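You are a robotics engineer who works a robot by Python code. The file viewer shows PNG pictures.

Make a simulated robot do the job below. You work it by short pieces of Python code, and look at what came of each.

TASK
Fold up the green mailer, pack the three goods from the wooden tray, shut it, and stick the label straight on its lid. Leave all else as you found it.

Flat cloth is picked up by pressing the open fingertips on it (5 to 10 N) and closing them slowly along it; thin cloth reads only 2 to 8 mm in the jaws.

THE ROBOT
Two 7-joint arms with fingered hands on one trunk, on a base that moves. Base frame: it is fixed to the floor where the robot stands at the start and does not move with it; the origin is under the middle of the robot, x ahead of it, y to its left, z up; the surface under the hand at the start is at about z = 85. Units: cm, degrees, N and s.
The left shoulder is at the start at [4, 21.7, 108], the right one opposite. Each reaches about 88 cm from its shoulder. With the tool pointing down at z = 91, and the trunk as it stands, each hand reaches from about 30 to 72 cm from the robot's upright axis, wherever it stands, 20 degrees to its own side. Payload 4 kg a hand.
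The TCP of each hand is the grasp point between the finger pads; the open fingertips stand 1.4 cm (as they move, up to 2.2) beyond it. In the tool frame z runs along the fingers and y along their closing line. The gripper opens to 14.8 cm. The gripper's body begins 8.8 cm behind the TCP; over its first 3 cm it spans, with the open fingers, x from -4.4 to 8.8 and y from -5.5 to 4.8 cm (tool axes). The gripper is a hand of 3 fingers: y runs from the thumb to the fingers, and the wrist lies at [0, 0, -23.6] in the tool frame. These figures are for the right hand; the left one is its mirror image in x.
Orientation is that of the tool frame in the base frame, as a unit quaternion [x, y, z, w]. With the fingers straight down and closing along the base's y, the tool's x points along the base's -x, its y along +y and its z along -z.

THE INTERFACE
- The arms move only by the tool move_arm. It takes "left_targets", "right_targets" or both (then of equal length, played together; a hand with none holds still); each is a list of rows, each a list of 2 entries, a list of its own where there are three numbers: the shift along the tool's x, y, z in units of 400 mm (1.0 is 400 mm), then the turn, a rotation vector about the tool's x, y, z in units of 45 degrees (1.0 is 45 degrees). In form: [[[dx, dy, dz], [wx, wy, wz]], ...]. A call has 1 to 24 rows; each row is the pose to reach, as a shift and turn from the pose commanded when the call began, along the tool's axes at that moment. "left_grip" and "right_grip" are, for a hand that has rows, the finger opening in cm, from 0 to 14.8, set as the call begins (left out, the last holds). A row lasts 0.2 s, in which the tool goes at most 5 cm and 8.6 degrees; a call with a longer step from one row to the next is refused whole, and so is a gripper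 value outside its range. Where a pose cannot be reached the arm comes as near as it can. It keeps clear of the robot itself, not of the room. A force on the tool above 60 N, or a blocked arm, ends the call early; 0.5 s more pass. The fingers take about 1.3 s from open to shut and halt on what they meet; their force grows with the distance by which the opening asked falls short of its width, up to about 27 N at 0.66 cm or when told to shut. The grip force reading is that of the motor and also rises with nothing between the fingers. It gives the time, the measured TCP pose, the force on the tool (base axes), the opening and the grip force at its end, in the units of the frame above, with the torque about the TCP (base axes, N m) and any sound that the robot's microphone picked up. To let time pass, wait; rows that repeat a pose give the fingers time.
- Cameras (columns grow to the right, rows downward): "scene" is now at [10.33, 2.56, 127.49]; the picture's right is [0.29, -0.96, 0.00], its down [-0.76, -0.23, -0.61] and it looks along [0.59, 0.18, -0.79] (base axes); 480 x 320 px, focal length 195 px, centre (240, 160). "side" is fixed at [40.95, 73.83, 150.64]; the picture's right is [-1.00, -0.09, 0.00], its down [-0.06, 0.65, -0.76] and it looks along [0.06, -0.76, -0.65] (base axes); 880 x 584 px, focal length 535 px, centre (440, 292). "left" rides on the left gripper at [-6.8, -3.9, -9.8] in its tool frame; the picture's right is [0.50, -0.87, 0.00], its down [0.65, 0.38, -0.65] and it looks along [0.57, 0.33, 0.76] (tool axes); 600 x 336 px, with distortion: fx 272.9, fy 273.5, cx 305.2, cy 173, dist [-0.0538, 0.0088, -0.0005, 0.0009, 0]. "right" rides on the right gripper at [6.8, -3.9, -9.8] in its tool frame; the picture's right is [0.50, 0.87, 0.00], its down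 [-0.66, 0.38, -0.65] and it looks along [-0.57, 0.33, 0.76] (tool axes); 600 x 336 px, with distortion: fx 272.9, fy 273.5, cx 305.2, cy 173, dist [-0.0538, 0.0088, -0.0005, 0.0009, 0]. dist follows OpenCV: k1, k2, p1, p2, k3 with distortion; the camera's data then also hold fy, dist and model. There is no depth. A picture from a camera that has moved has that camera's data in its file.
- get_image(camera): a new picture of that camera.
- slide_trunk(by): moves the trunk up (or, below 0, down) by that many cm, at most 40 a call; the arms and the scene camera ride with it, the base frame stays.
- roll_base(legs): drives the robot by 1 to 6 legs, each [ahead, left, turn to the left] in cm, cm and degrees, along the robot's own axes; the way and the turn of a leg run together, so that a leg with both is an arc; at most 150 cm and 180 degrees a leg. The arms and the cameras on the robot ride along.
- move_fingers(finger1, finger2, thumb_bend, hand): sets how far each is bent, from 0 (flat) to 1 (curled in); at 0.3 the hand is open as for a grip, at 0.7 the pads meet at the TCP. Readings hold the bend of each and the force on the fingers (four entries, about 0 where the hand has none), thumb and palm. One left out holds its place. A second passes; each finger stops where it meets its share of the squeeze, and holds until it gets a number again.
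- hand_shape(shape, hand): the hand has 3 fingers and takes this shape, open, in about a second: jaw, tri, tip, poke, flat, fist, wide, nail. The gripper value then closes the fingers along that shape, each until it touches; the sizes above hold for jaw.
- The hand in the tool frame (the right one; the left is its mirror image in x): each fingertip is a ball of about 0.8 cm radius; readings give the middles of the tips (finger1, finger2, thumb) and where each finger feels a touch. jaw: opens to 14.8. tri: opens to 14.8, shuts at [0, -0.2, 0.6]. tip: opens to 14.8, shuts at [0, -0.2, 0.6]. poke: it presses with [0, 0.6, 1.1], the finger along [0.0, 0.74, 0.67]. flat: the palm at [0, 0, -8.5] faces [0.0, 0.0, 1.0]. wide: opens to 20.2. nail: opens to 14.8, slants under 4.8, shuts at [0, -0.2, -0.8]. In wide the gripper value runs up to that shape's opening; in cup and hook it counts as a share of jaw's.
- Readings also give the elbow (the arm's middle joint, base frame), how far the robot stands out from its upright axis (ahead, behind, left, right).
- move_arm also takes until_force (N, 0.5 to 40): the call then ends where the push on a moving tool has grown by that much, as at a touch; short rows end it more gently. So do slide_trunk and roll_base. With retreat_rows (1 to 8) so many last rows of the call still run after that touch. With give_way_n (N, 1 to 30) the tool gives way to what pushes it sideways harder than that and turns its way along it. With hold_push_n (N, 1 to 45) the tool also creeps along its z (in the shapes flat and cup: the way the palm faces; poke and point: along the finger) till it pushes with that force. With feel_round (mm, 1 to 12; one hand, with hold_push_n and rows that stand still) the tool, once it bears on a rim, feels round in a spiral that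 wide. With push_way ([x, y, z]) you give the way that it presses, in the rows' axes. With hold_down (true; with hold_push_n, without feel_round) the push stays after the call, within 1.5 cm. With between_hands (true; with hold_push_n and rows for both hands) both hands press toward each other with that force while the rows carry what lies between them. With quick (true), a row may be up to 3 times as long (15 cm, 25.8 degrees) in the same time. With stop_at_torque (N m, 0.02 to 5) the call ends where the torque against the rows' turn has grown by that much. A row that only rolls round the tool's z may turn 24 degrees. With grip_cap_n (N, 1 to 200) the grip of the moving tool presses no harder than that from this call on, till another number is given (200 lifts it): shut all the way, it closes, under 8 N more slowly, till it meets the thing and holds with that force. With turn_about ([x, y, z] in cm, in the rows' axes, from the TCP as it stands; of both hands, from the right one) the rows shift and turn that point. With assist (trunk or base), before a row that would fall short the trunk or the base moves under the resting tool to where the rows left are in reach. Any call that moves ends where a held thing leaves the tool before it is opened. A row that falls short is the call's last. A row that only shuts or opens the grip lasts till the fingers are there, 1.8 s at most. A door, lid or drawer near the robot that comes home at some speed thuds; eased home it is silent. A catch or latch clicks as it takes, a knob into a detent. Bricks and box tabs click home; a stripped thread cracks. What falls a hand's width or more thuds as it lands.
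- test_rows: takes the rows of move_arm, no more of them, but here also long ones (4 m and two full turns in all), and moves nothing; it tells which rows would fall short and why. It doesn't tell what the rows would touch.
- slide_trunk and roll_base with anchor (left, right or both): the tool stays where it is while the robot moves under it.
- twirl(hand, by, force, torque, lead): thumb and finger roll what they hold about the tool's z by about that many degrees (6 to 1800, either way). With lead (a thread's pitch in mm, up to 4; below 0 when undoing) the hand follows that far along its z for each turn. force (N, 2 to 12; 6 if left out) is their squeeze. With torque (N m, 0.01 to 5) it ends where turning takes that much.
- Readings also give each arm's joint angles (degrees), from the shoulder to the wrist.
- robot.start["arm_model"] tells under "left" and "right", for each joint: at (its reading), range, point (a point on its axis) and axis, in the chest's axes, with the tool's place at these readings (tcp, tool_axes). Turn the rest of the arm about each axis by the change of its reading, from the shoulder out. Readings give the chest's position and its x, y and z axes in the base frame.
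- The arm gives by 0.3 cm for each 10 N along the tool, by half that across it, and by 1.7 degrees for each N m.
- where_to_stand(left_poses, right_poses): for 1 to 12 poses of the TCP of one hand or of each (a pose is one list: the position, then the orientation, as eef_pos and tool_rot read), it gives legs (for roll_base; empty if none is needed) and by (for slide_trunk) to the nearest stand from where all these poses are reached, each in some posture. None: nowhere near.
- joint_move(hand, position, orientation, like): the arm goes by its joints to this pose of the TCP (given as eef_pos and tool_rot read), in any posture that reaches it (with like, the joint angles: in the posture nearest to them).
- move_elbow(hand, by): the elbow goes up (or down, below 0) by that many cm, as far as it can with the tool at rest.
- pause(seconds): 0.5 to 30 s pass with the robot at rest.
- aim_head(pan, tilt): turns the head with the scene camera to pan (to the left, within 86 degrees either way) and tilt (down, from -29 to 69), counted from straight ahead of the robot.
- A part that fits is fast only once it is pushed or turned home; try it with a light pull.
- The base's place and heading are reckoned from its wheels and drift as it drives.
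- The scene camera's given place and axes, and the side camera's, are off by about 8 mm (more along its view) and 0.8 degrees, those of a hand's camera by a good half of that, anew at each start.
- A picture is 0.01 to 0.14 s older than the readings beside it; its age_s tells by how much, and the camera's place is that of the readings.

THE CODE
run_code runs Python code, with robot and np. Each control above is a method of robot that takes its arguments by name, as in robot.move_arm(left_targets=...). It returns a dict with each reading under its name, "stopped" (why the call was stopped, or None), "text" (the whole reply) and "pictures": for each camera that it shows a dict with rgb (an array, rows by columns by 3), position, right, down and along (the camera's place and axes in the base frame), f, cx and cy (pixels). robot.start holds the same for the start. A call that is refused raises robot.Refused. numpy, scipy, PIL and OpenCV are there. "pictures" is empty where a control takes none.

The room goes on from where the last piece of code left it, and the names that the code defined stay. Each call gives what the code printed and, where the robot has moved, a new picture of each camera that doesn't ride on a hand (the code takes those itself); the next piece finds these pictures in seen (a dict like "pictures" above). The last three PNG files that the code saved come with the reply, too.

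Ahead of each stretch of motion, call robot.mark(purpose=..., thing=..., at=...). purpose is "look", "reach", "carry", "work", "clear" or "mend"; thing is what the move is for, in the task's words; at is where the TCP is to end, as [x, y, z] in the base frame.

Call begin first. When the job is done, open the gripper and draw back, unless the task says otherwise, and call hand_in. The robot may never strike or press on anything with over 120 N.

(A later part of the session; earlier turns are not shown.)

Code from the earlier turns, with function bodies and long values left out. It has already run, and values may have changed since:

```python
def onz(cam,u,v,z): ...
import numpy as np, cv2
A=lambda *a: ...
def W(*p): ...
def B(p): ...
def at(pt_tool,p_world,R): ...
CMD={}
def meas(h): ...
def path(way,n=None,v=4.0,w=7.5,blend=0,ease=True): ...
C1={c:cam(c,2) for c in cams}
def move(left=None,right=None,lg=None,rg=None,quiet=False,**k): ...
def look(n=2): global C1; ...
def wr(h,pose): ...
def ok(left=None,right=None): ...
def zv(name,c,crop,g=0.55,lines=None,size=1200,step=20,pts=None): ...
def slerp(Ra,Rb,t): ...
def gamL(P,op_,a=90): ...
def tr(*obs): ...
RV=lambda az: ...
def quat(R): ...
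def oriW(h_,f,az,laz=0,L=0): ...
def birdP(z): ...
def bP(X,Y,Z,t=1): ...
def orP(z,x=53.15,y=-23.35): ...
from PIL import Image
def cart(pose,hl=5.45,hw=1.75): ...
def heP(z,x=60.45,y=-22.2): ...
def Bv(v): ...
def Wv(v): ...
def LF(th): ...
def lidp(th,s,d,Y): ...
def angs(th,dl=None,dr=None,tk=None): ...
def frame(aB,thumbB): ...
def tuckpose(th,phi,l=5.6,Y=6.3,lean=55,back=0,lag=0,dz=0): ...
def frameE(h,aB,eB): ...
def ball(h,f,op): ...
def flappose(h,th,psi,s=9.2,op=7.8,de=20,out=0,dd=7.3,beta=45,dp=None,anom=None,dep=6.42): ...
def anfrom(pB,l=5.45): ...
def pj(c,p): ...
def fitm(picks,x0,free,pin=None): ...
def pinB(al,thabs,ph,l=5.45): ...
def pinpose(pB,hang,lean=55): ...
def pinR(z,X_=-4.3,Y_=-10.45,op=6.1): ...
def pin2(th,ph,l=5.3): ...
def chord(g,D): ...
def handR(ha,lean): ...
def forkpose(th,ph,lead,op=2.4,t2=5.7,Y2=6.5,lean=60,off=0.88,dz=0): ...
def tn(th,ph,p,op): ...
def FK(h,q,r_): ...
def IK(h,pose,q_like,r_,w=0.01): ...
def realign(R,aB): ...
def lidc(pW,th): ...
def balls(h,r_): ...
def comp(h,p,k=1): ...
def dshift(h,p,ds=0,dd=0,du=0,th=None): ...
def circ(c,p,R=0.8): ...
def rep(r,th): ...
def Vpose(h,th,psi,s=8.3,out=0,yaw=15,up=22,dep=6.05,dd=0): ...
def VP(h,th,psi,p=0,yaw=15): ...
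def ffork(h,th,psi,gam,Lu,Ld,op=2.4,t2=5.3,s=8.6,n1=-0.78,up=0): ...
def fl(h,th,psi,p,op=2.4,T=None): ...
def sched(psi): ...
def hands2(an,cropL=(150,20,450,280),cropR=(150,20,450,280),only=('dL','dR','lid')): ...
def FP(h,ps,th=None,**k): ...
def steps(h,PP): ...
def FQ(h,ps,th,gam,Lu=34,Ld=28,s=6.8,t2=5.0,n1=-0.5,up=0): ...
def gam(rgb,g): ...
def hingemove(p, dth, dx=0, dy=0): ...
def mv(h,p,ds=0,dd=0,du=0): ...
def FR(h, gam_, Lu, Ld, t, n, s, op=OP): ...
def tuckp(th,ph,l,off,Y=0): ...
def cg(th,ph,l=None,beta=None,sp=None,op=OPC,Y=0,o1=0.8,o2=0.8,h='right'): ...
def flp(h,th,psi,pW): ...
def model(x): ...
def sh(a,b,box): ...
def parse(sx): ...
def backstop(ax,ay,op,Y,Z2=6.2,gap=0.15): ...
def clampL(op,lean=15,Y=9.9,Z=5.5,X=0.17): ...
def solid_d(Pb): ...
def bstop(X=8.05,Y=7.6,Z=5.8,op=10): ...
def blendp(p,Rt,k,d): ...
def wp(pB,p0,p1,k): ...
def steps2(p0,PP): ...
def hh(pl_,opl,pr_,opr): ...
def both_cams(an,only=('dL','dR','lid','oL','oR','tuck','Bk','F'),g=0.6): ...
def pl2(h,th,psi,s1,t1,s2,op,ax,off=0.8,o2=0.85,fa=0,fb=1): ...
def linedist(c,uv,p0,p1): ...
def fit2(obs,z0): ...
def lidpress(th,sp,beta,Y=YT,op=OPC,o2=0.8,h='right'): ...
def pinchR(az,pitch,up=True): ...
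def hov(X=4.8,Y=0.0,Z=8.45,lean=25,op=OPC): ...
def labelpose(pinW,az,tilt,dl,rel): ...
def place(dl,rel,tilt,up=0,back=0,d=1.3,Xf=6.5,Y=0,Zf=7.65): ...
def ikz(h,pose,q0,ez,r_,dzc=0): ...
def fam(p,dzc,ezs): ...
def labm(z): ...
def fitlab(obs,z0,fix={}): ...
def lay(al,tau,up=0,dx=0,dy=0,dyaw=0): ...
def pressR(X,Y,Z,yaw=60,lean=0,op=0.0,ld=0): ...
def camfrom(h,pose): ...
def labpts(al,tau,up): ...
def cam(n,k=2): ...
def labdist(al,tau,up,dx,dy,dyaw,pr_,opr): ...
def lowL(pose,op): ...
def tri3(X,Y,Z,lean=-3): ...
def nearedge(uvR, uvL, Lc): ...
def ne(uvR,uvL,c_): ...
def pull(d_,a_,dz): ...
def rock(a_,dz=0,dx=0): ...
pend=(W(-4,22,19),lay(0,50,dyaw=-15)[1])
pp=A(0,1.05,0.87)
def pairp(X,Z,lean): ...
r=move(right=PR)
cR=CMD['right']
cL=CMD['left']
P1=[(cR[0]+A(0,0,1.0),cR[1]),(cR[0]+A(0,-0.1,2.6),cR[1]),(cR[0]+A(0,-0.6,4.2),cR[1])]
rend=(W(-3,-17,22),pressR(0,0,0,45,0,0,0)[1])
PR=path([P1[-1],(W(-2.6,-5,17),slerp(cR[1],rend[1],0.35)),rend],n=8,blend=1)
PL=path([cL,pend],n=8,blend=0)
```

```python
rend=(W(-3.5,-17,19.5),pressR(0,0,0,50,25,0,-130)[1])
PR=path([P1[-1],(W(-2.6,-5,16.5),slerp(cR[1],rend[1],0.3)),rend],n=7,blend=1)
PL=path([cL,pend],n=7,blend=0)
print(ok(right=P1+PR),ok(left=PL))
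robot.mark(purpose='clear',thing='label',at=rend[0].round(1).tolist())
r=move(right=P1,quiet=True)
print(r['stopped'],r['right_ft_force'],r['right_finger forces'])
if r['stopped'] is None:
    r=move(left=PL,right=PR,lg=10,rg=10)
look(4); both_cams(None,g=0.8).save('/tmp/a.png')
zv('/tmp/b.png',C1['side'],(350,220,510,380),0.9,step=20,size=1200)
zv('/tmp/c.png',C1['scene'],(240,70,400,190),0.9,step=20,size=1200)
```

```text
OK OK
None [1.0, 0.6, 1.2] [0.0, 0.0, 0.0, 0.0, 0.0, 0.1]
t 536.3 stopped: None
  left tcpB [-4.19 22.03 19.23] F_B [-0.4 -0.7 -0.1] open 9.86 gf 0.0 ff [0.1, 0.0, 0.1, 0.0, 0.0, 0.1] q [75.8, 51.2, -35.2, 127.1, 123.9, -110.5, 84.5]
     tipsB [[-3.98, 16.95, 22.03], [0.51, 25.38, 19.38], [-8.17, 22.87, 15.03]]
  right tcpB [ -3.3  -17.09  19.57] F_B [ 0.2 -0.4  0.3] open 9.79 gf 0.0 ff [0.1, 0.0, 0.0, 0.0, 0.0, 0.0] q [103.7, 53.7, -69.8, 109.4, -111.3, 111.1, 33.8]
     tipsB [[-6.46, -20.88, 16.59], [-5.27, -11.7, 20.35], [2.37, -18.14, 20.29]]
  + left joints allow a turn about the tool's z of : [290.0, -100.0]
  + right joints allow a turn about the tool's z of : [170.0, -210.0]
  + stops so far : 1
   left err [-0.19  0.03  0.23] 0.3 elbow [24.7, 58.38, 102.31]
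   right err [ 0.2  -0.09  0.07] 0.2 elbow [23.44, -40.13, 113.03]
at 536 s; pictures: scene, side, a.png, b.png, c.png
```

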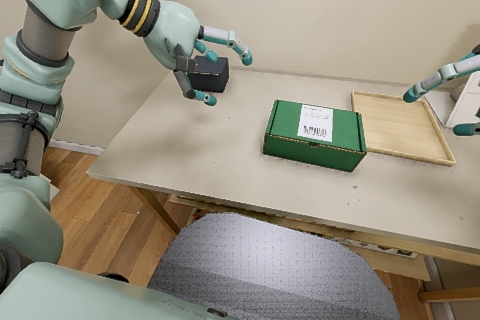

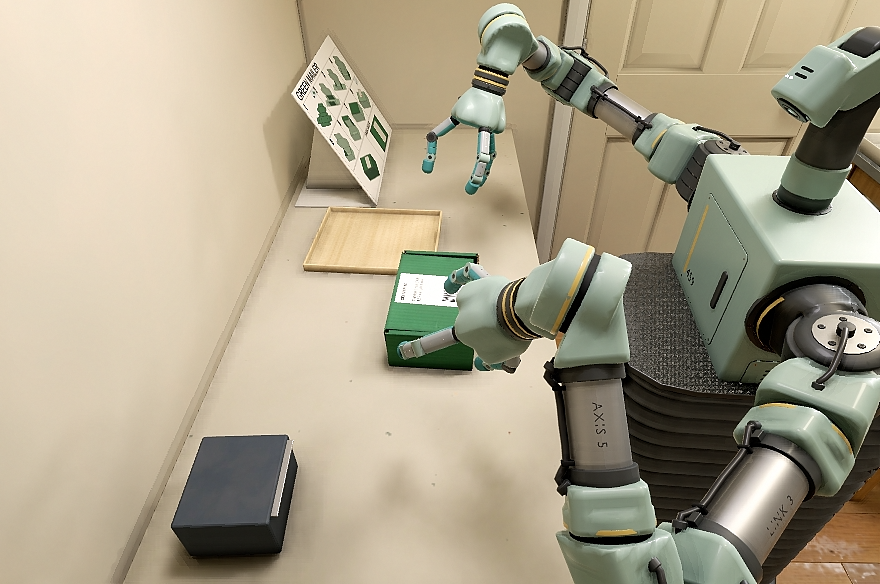

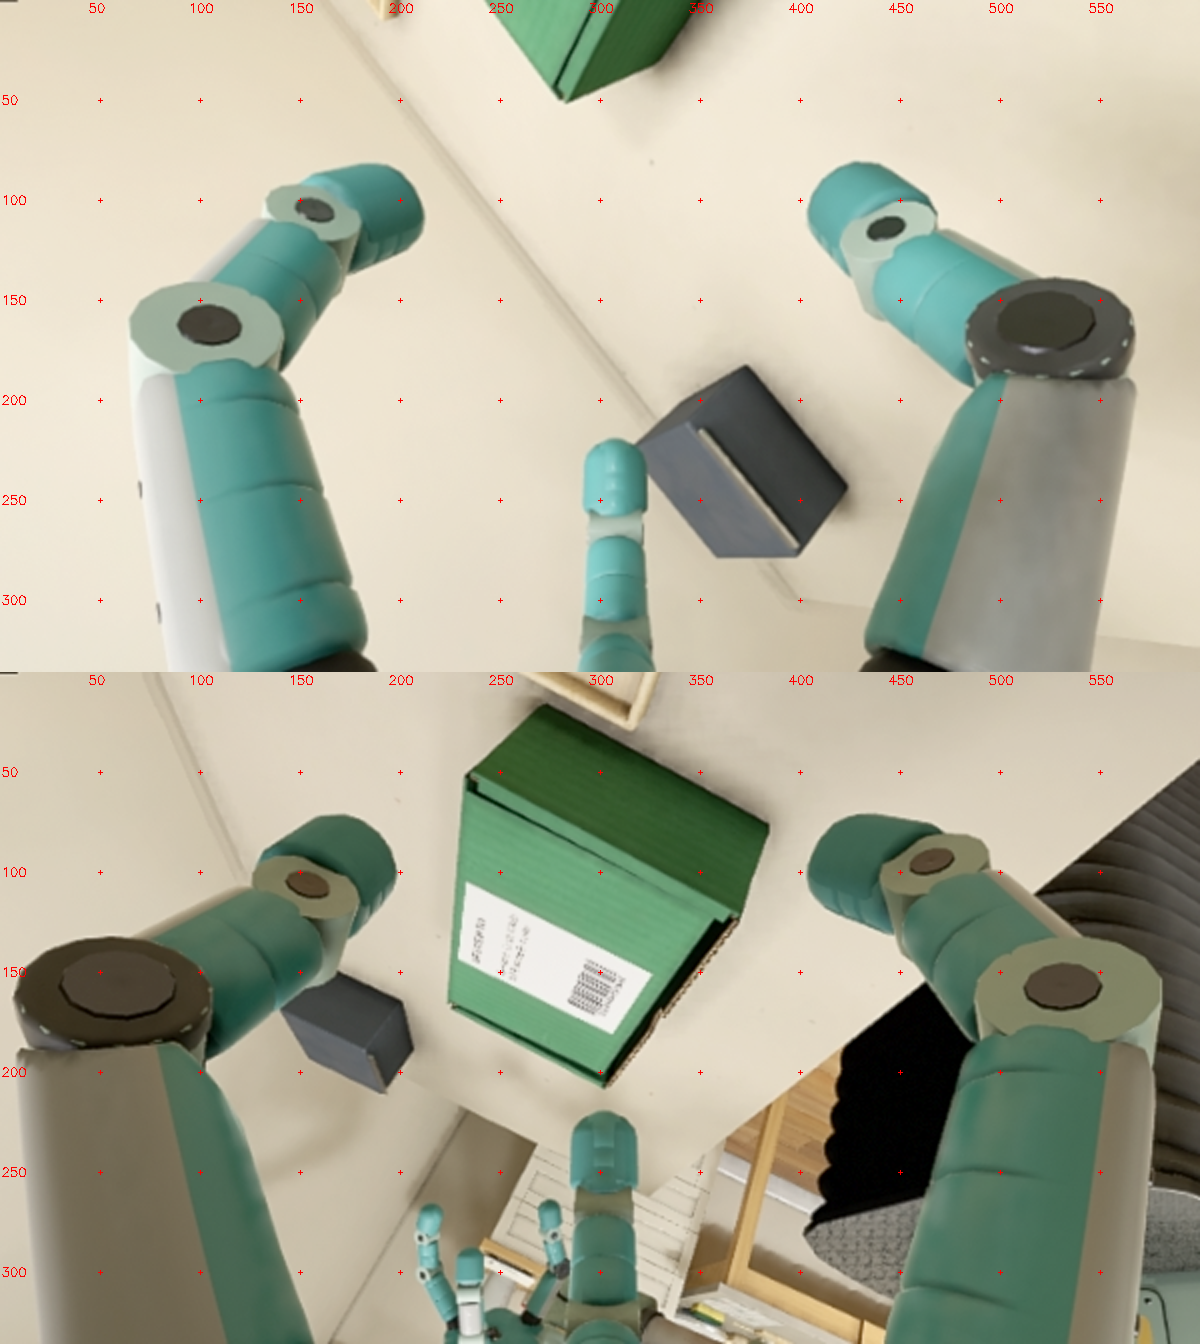

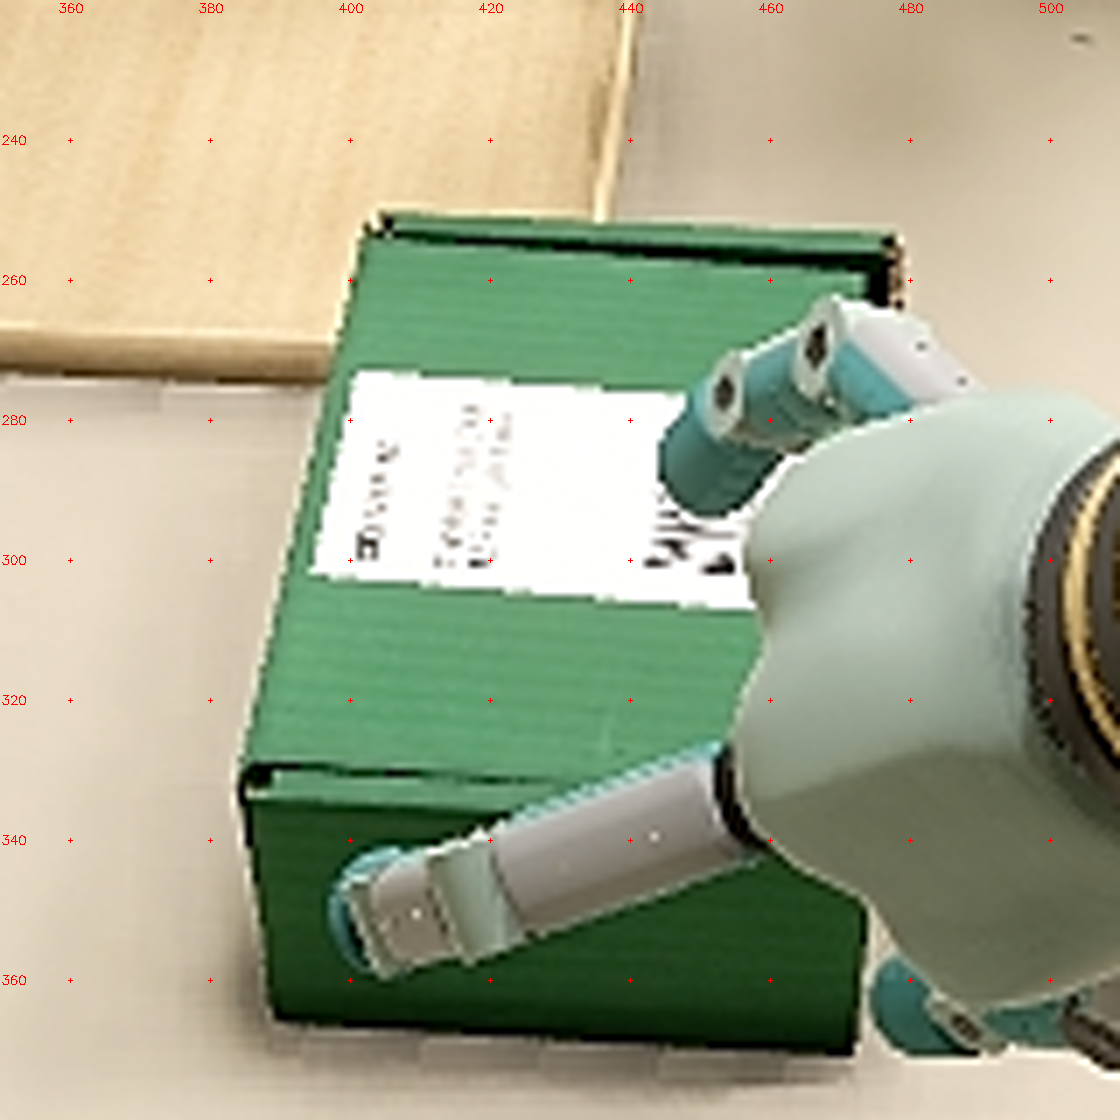

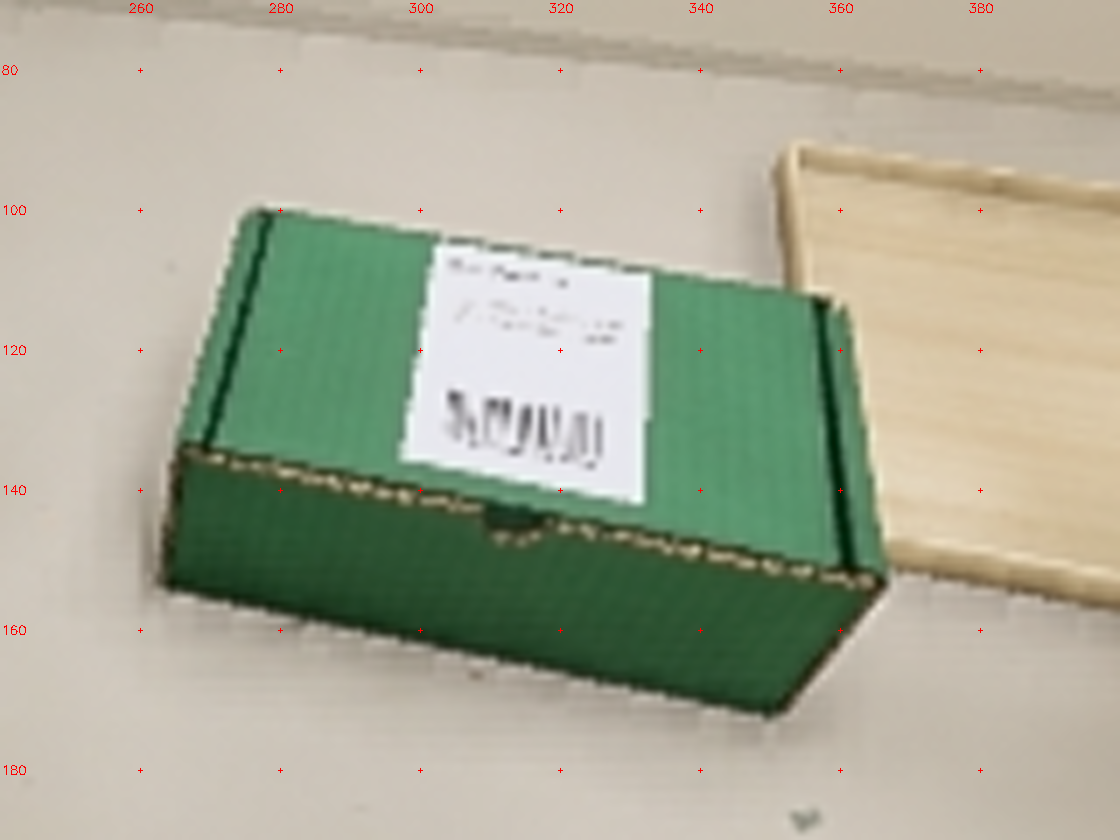

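```python
Rc=C1['right']
zv('/tmp/a.png',Rc,(210,10,400,215),0.9,step=20,size=1200)
s0_=robot.start['pictures']['side']['rgb']; s1_=C1['side']['rgb']
a_=s0_[20:584,150:600]; b_=s1_[20:584,150:600]
Image.fromarray(np.hstack([a_,b_])).resize((1800,1128),Image.LANCZOS).save('/tmp/b.png')
P_={k:B(onz(Rc,u,v,z_)) for k,(u,v,z_) in dict(fR=(233,104.3,92.55),fL=(228.8,143,92.55),nR=(326.2,151,92.4),nL=(306.2,180.7,92.4),bR=(232,52,92.45),bL=(224,165,92.45),wR=(370,122,92.45),wL=(303,207.5,92.45)).items()}
print({k:v.round(2).tolist() for k,v in P_.items()})
hd=lambda a,b: np.degrees(np.arctan2(*(a-b)[[1,0]]))
print('label long edges',hd(P_['fR'],P_['nR']).round(1),hd(P_['fL'],P_['nL']).round(1),'box sides',hd(P_['bR'],P_['wR']).round(1),hd(P_['bL'],P_['wL']).round(1))
print('label short edges',hd(P_['fL'],P_['fR']).round(1),hd(P_['nL'],P_['nR']).round(1),'box',hd(P_['bL'],P_['bR']).round(1),hd(P_['wL'],P_['wR']).round(1))
print('centres',np.mean([P_[k] for k in('fR','fL','nR','nL')],0).round(2),np.mean([P_[k] for k in('bR','bL','wR','wL')],0).round(2))
```

```text
{'fR': [6.36, -3.66, 7.55], 'fL': [6.45, 4.08, 7.55], 'nR': [-5.2, -3.85, 7.4], 'nL': [-5.12, 3.69, 7.4], 'bR': [7.01, -10.2, 7.45], 'bL': [6.98, 10.75, 7.45], 'wR': [-7.12, -10.56, 7.45], 'wL': [-7.0, 11.2, 7.45]}
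label long edges 0.9 1.9 box sides 1.5 -1.8
label short edges 89.3 89.4 box 90.1 89.7
centres [0.62 0.07 7.48] [-0.03  0.3   7.45]
at 536 s; pictures: a.png, b.png
```

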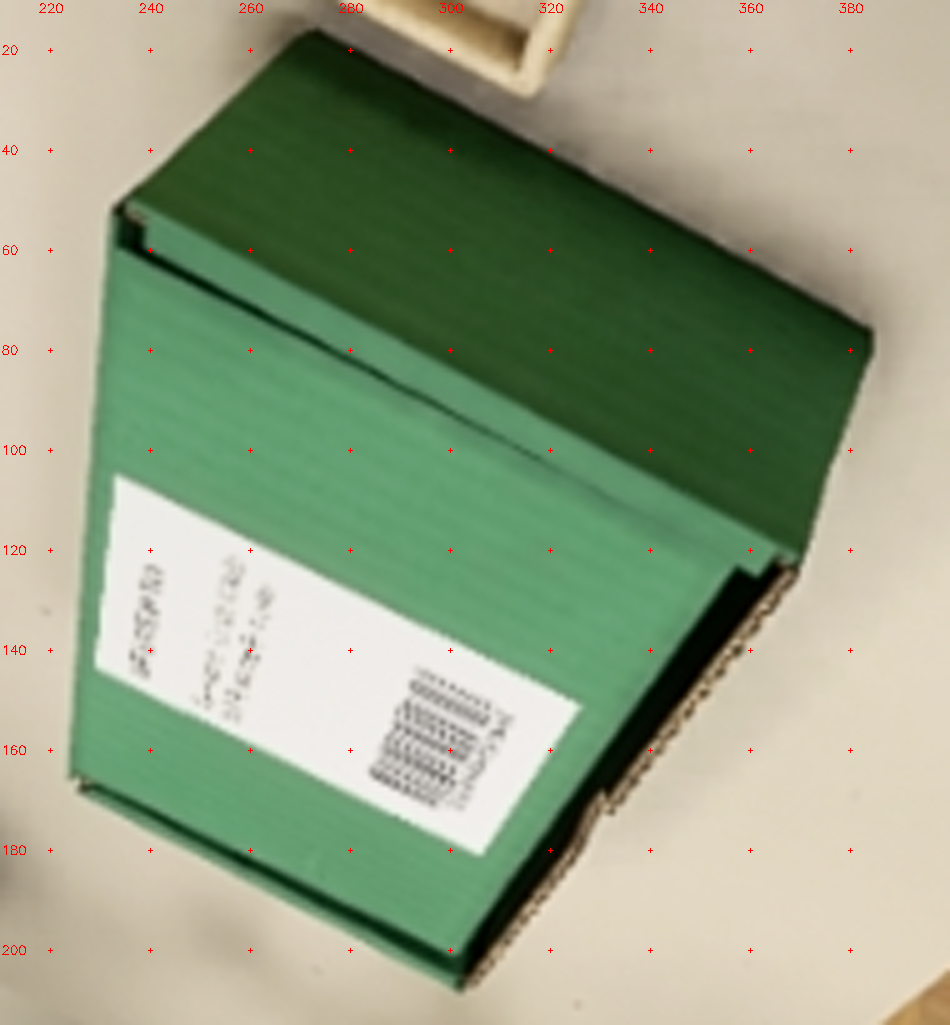

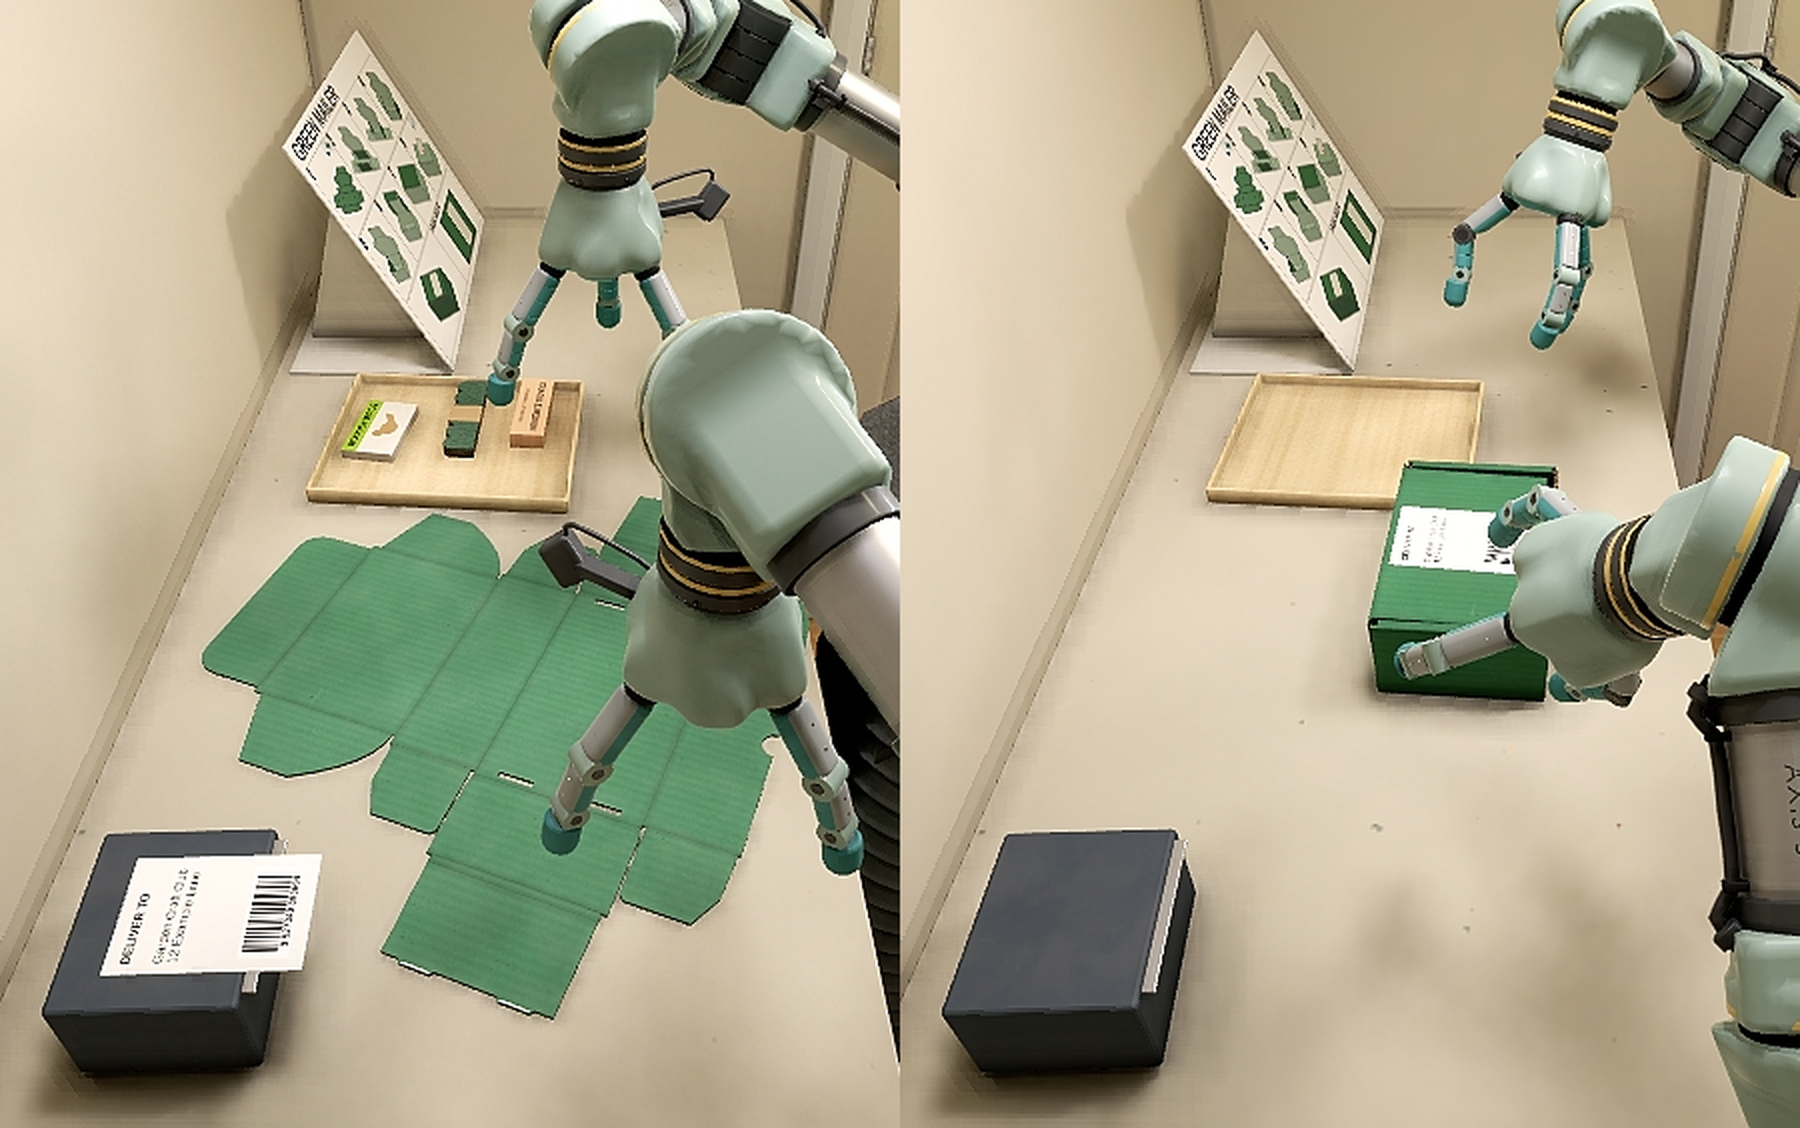

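```python
before={k:C1[k]['rgb'].astype(float) for k in ('right','scene')}
r=robot.pause(seconds=5)
look(4)
d1=np.abs(C1['right']['rgb'].astype(float)-before['right']).mean(2)[10:215,210:400]
d2=np.abs(C1['scene']['rgb'].astype(float)-before['scene']).mean(2)[90:180,255:375]
print(d1.mean().round(2),d1.max().round(1),d2.mean().round(2),d2.max().round(1),r['left_ft_force'],r['right_ft_force'])
zv('/tmp/a.png',C1['right'],(210,10,400,215),0.9,step=20,size=1000)
```

```text
6.68 51.0 0.58 52.7 [0.6, 0.2, -0.3] [0.1, -0.1, 0.2]
at 541 s; pictures: scene, side, a.png
```

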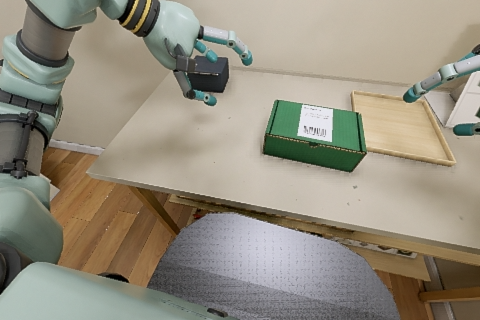

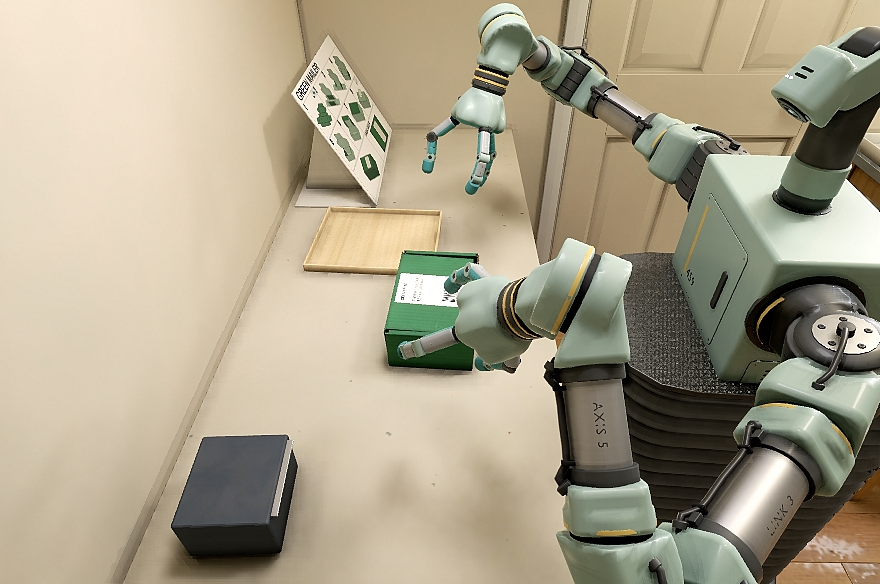

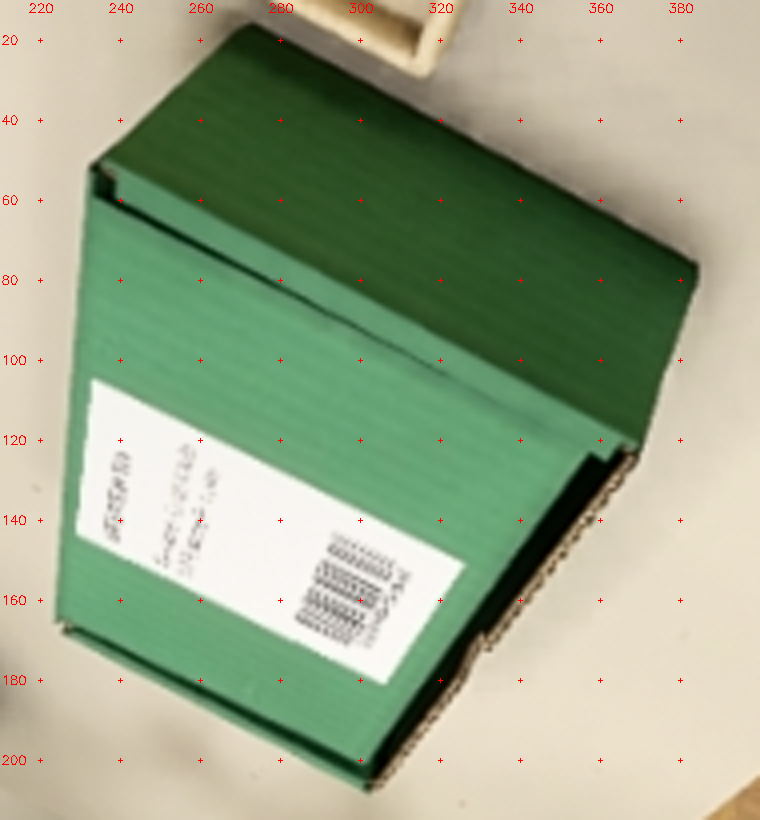

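Request:
hand_in()

```text
Handed in.
```

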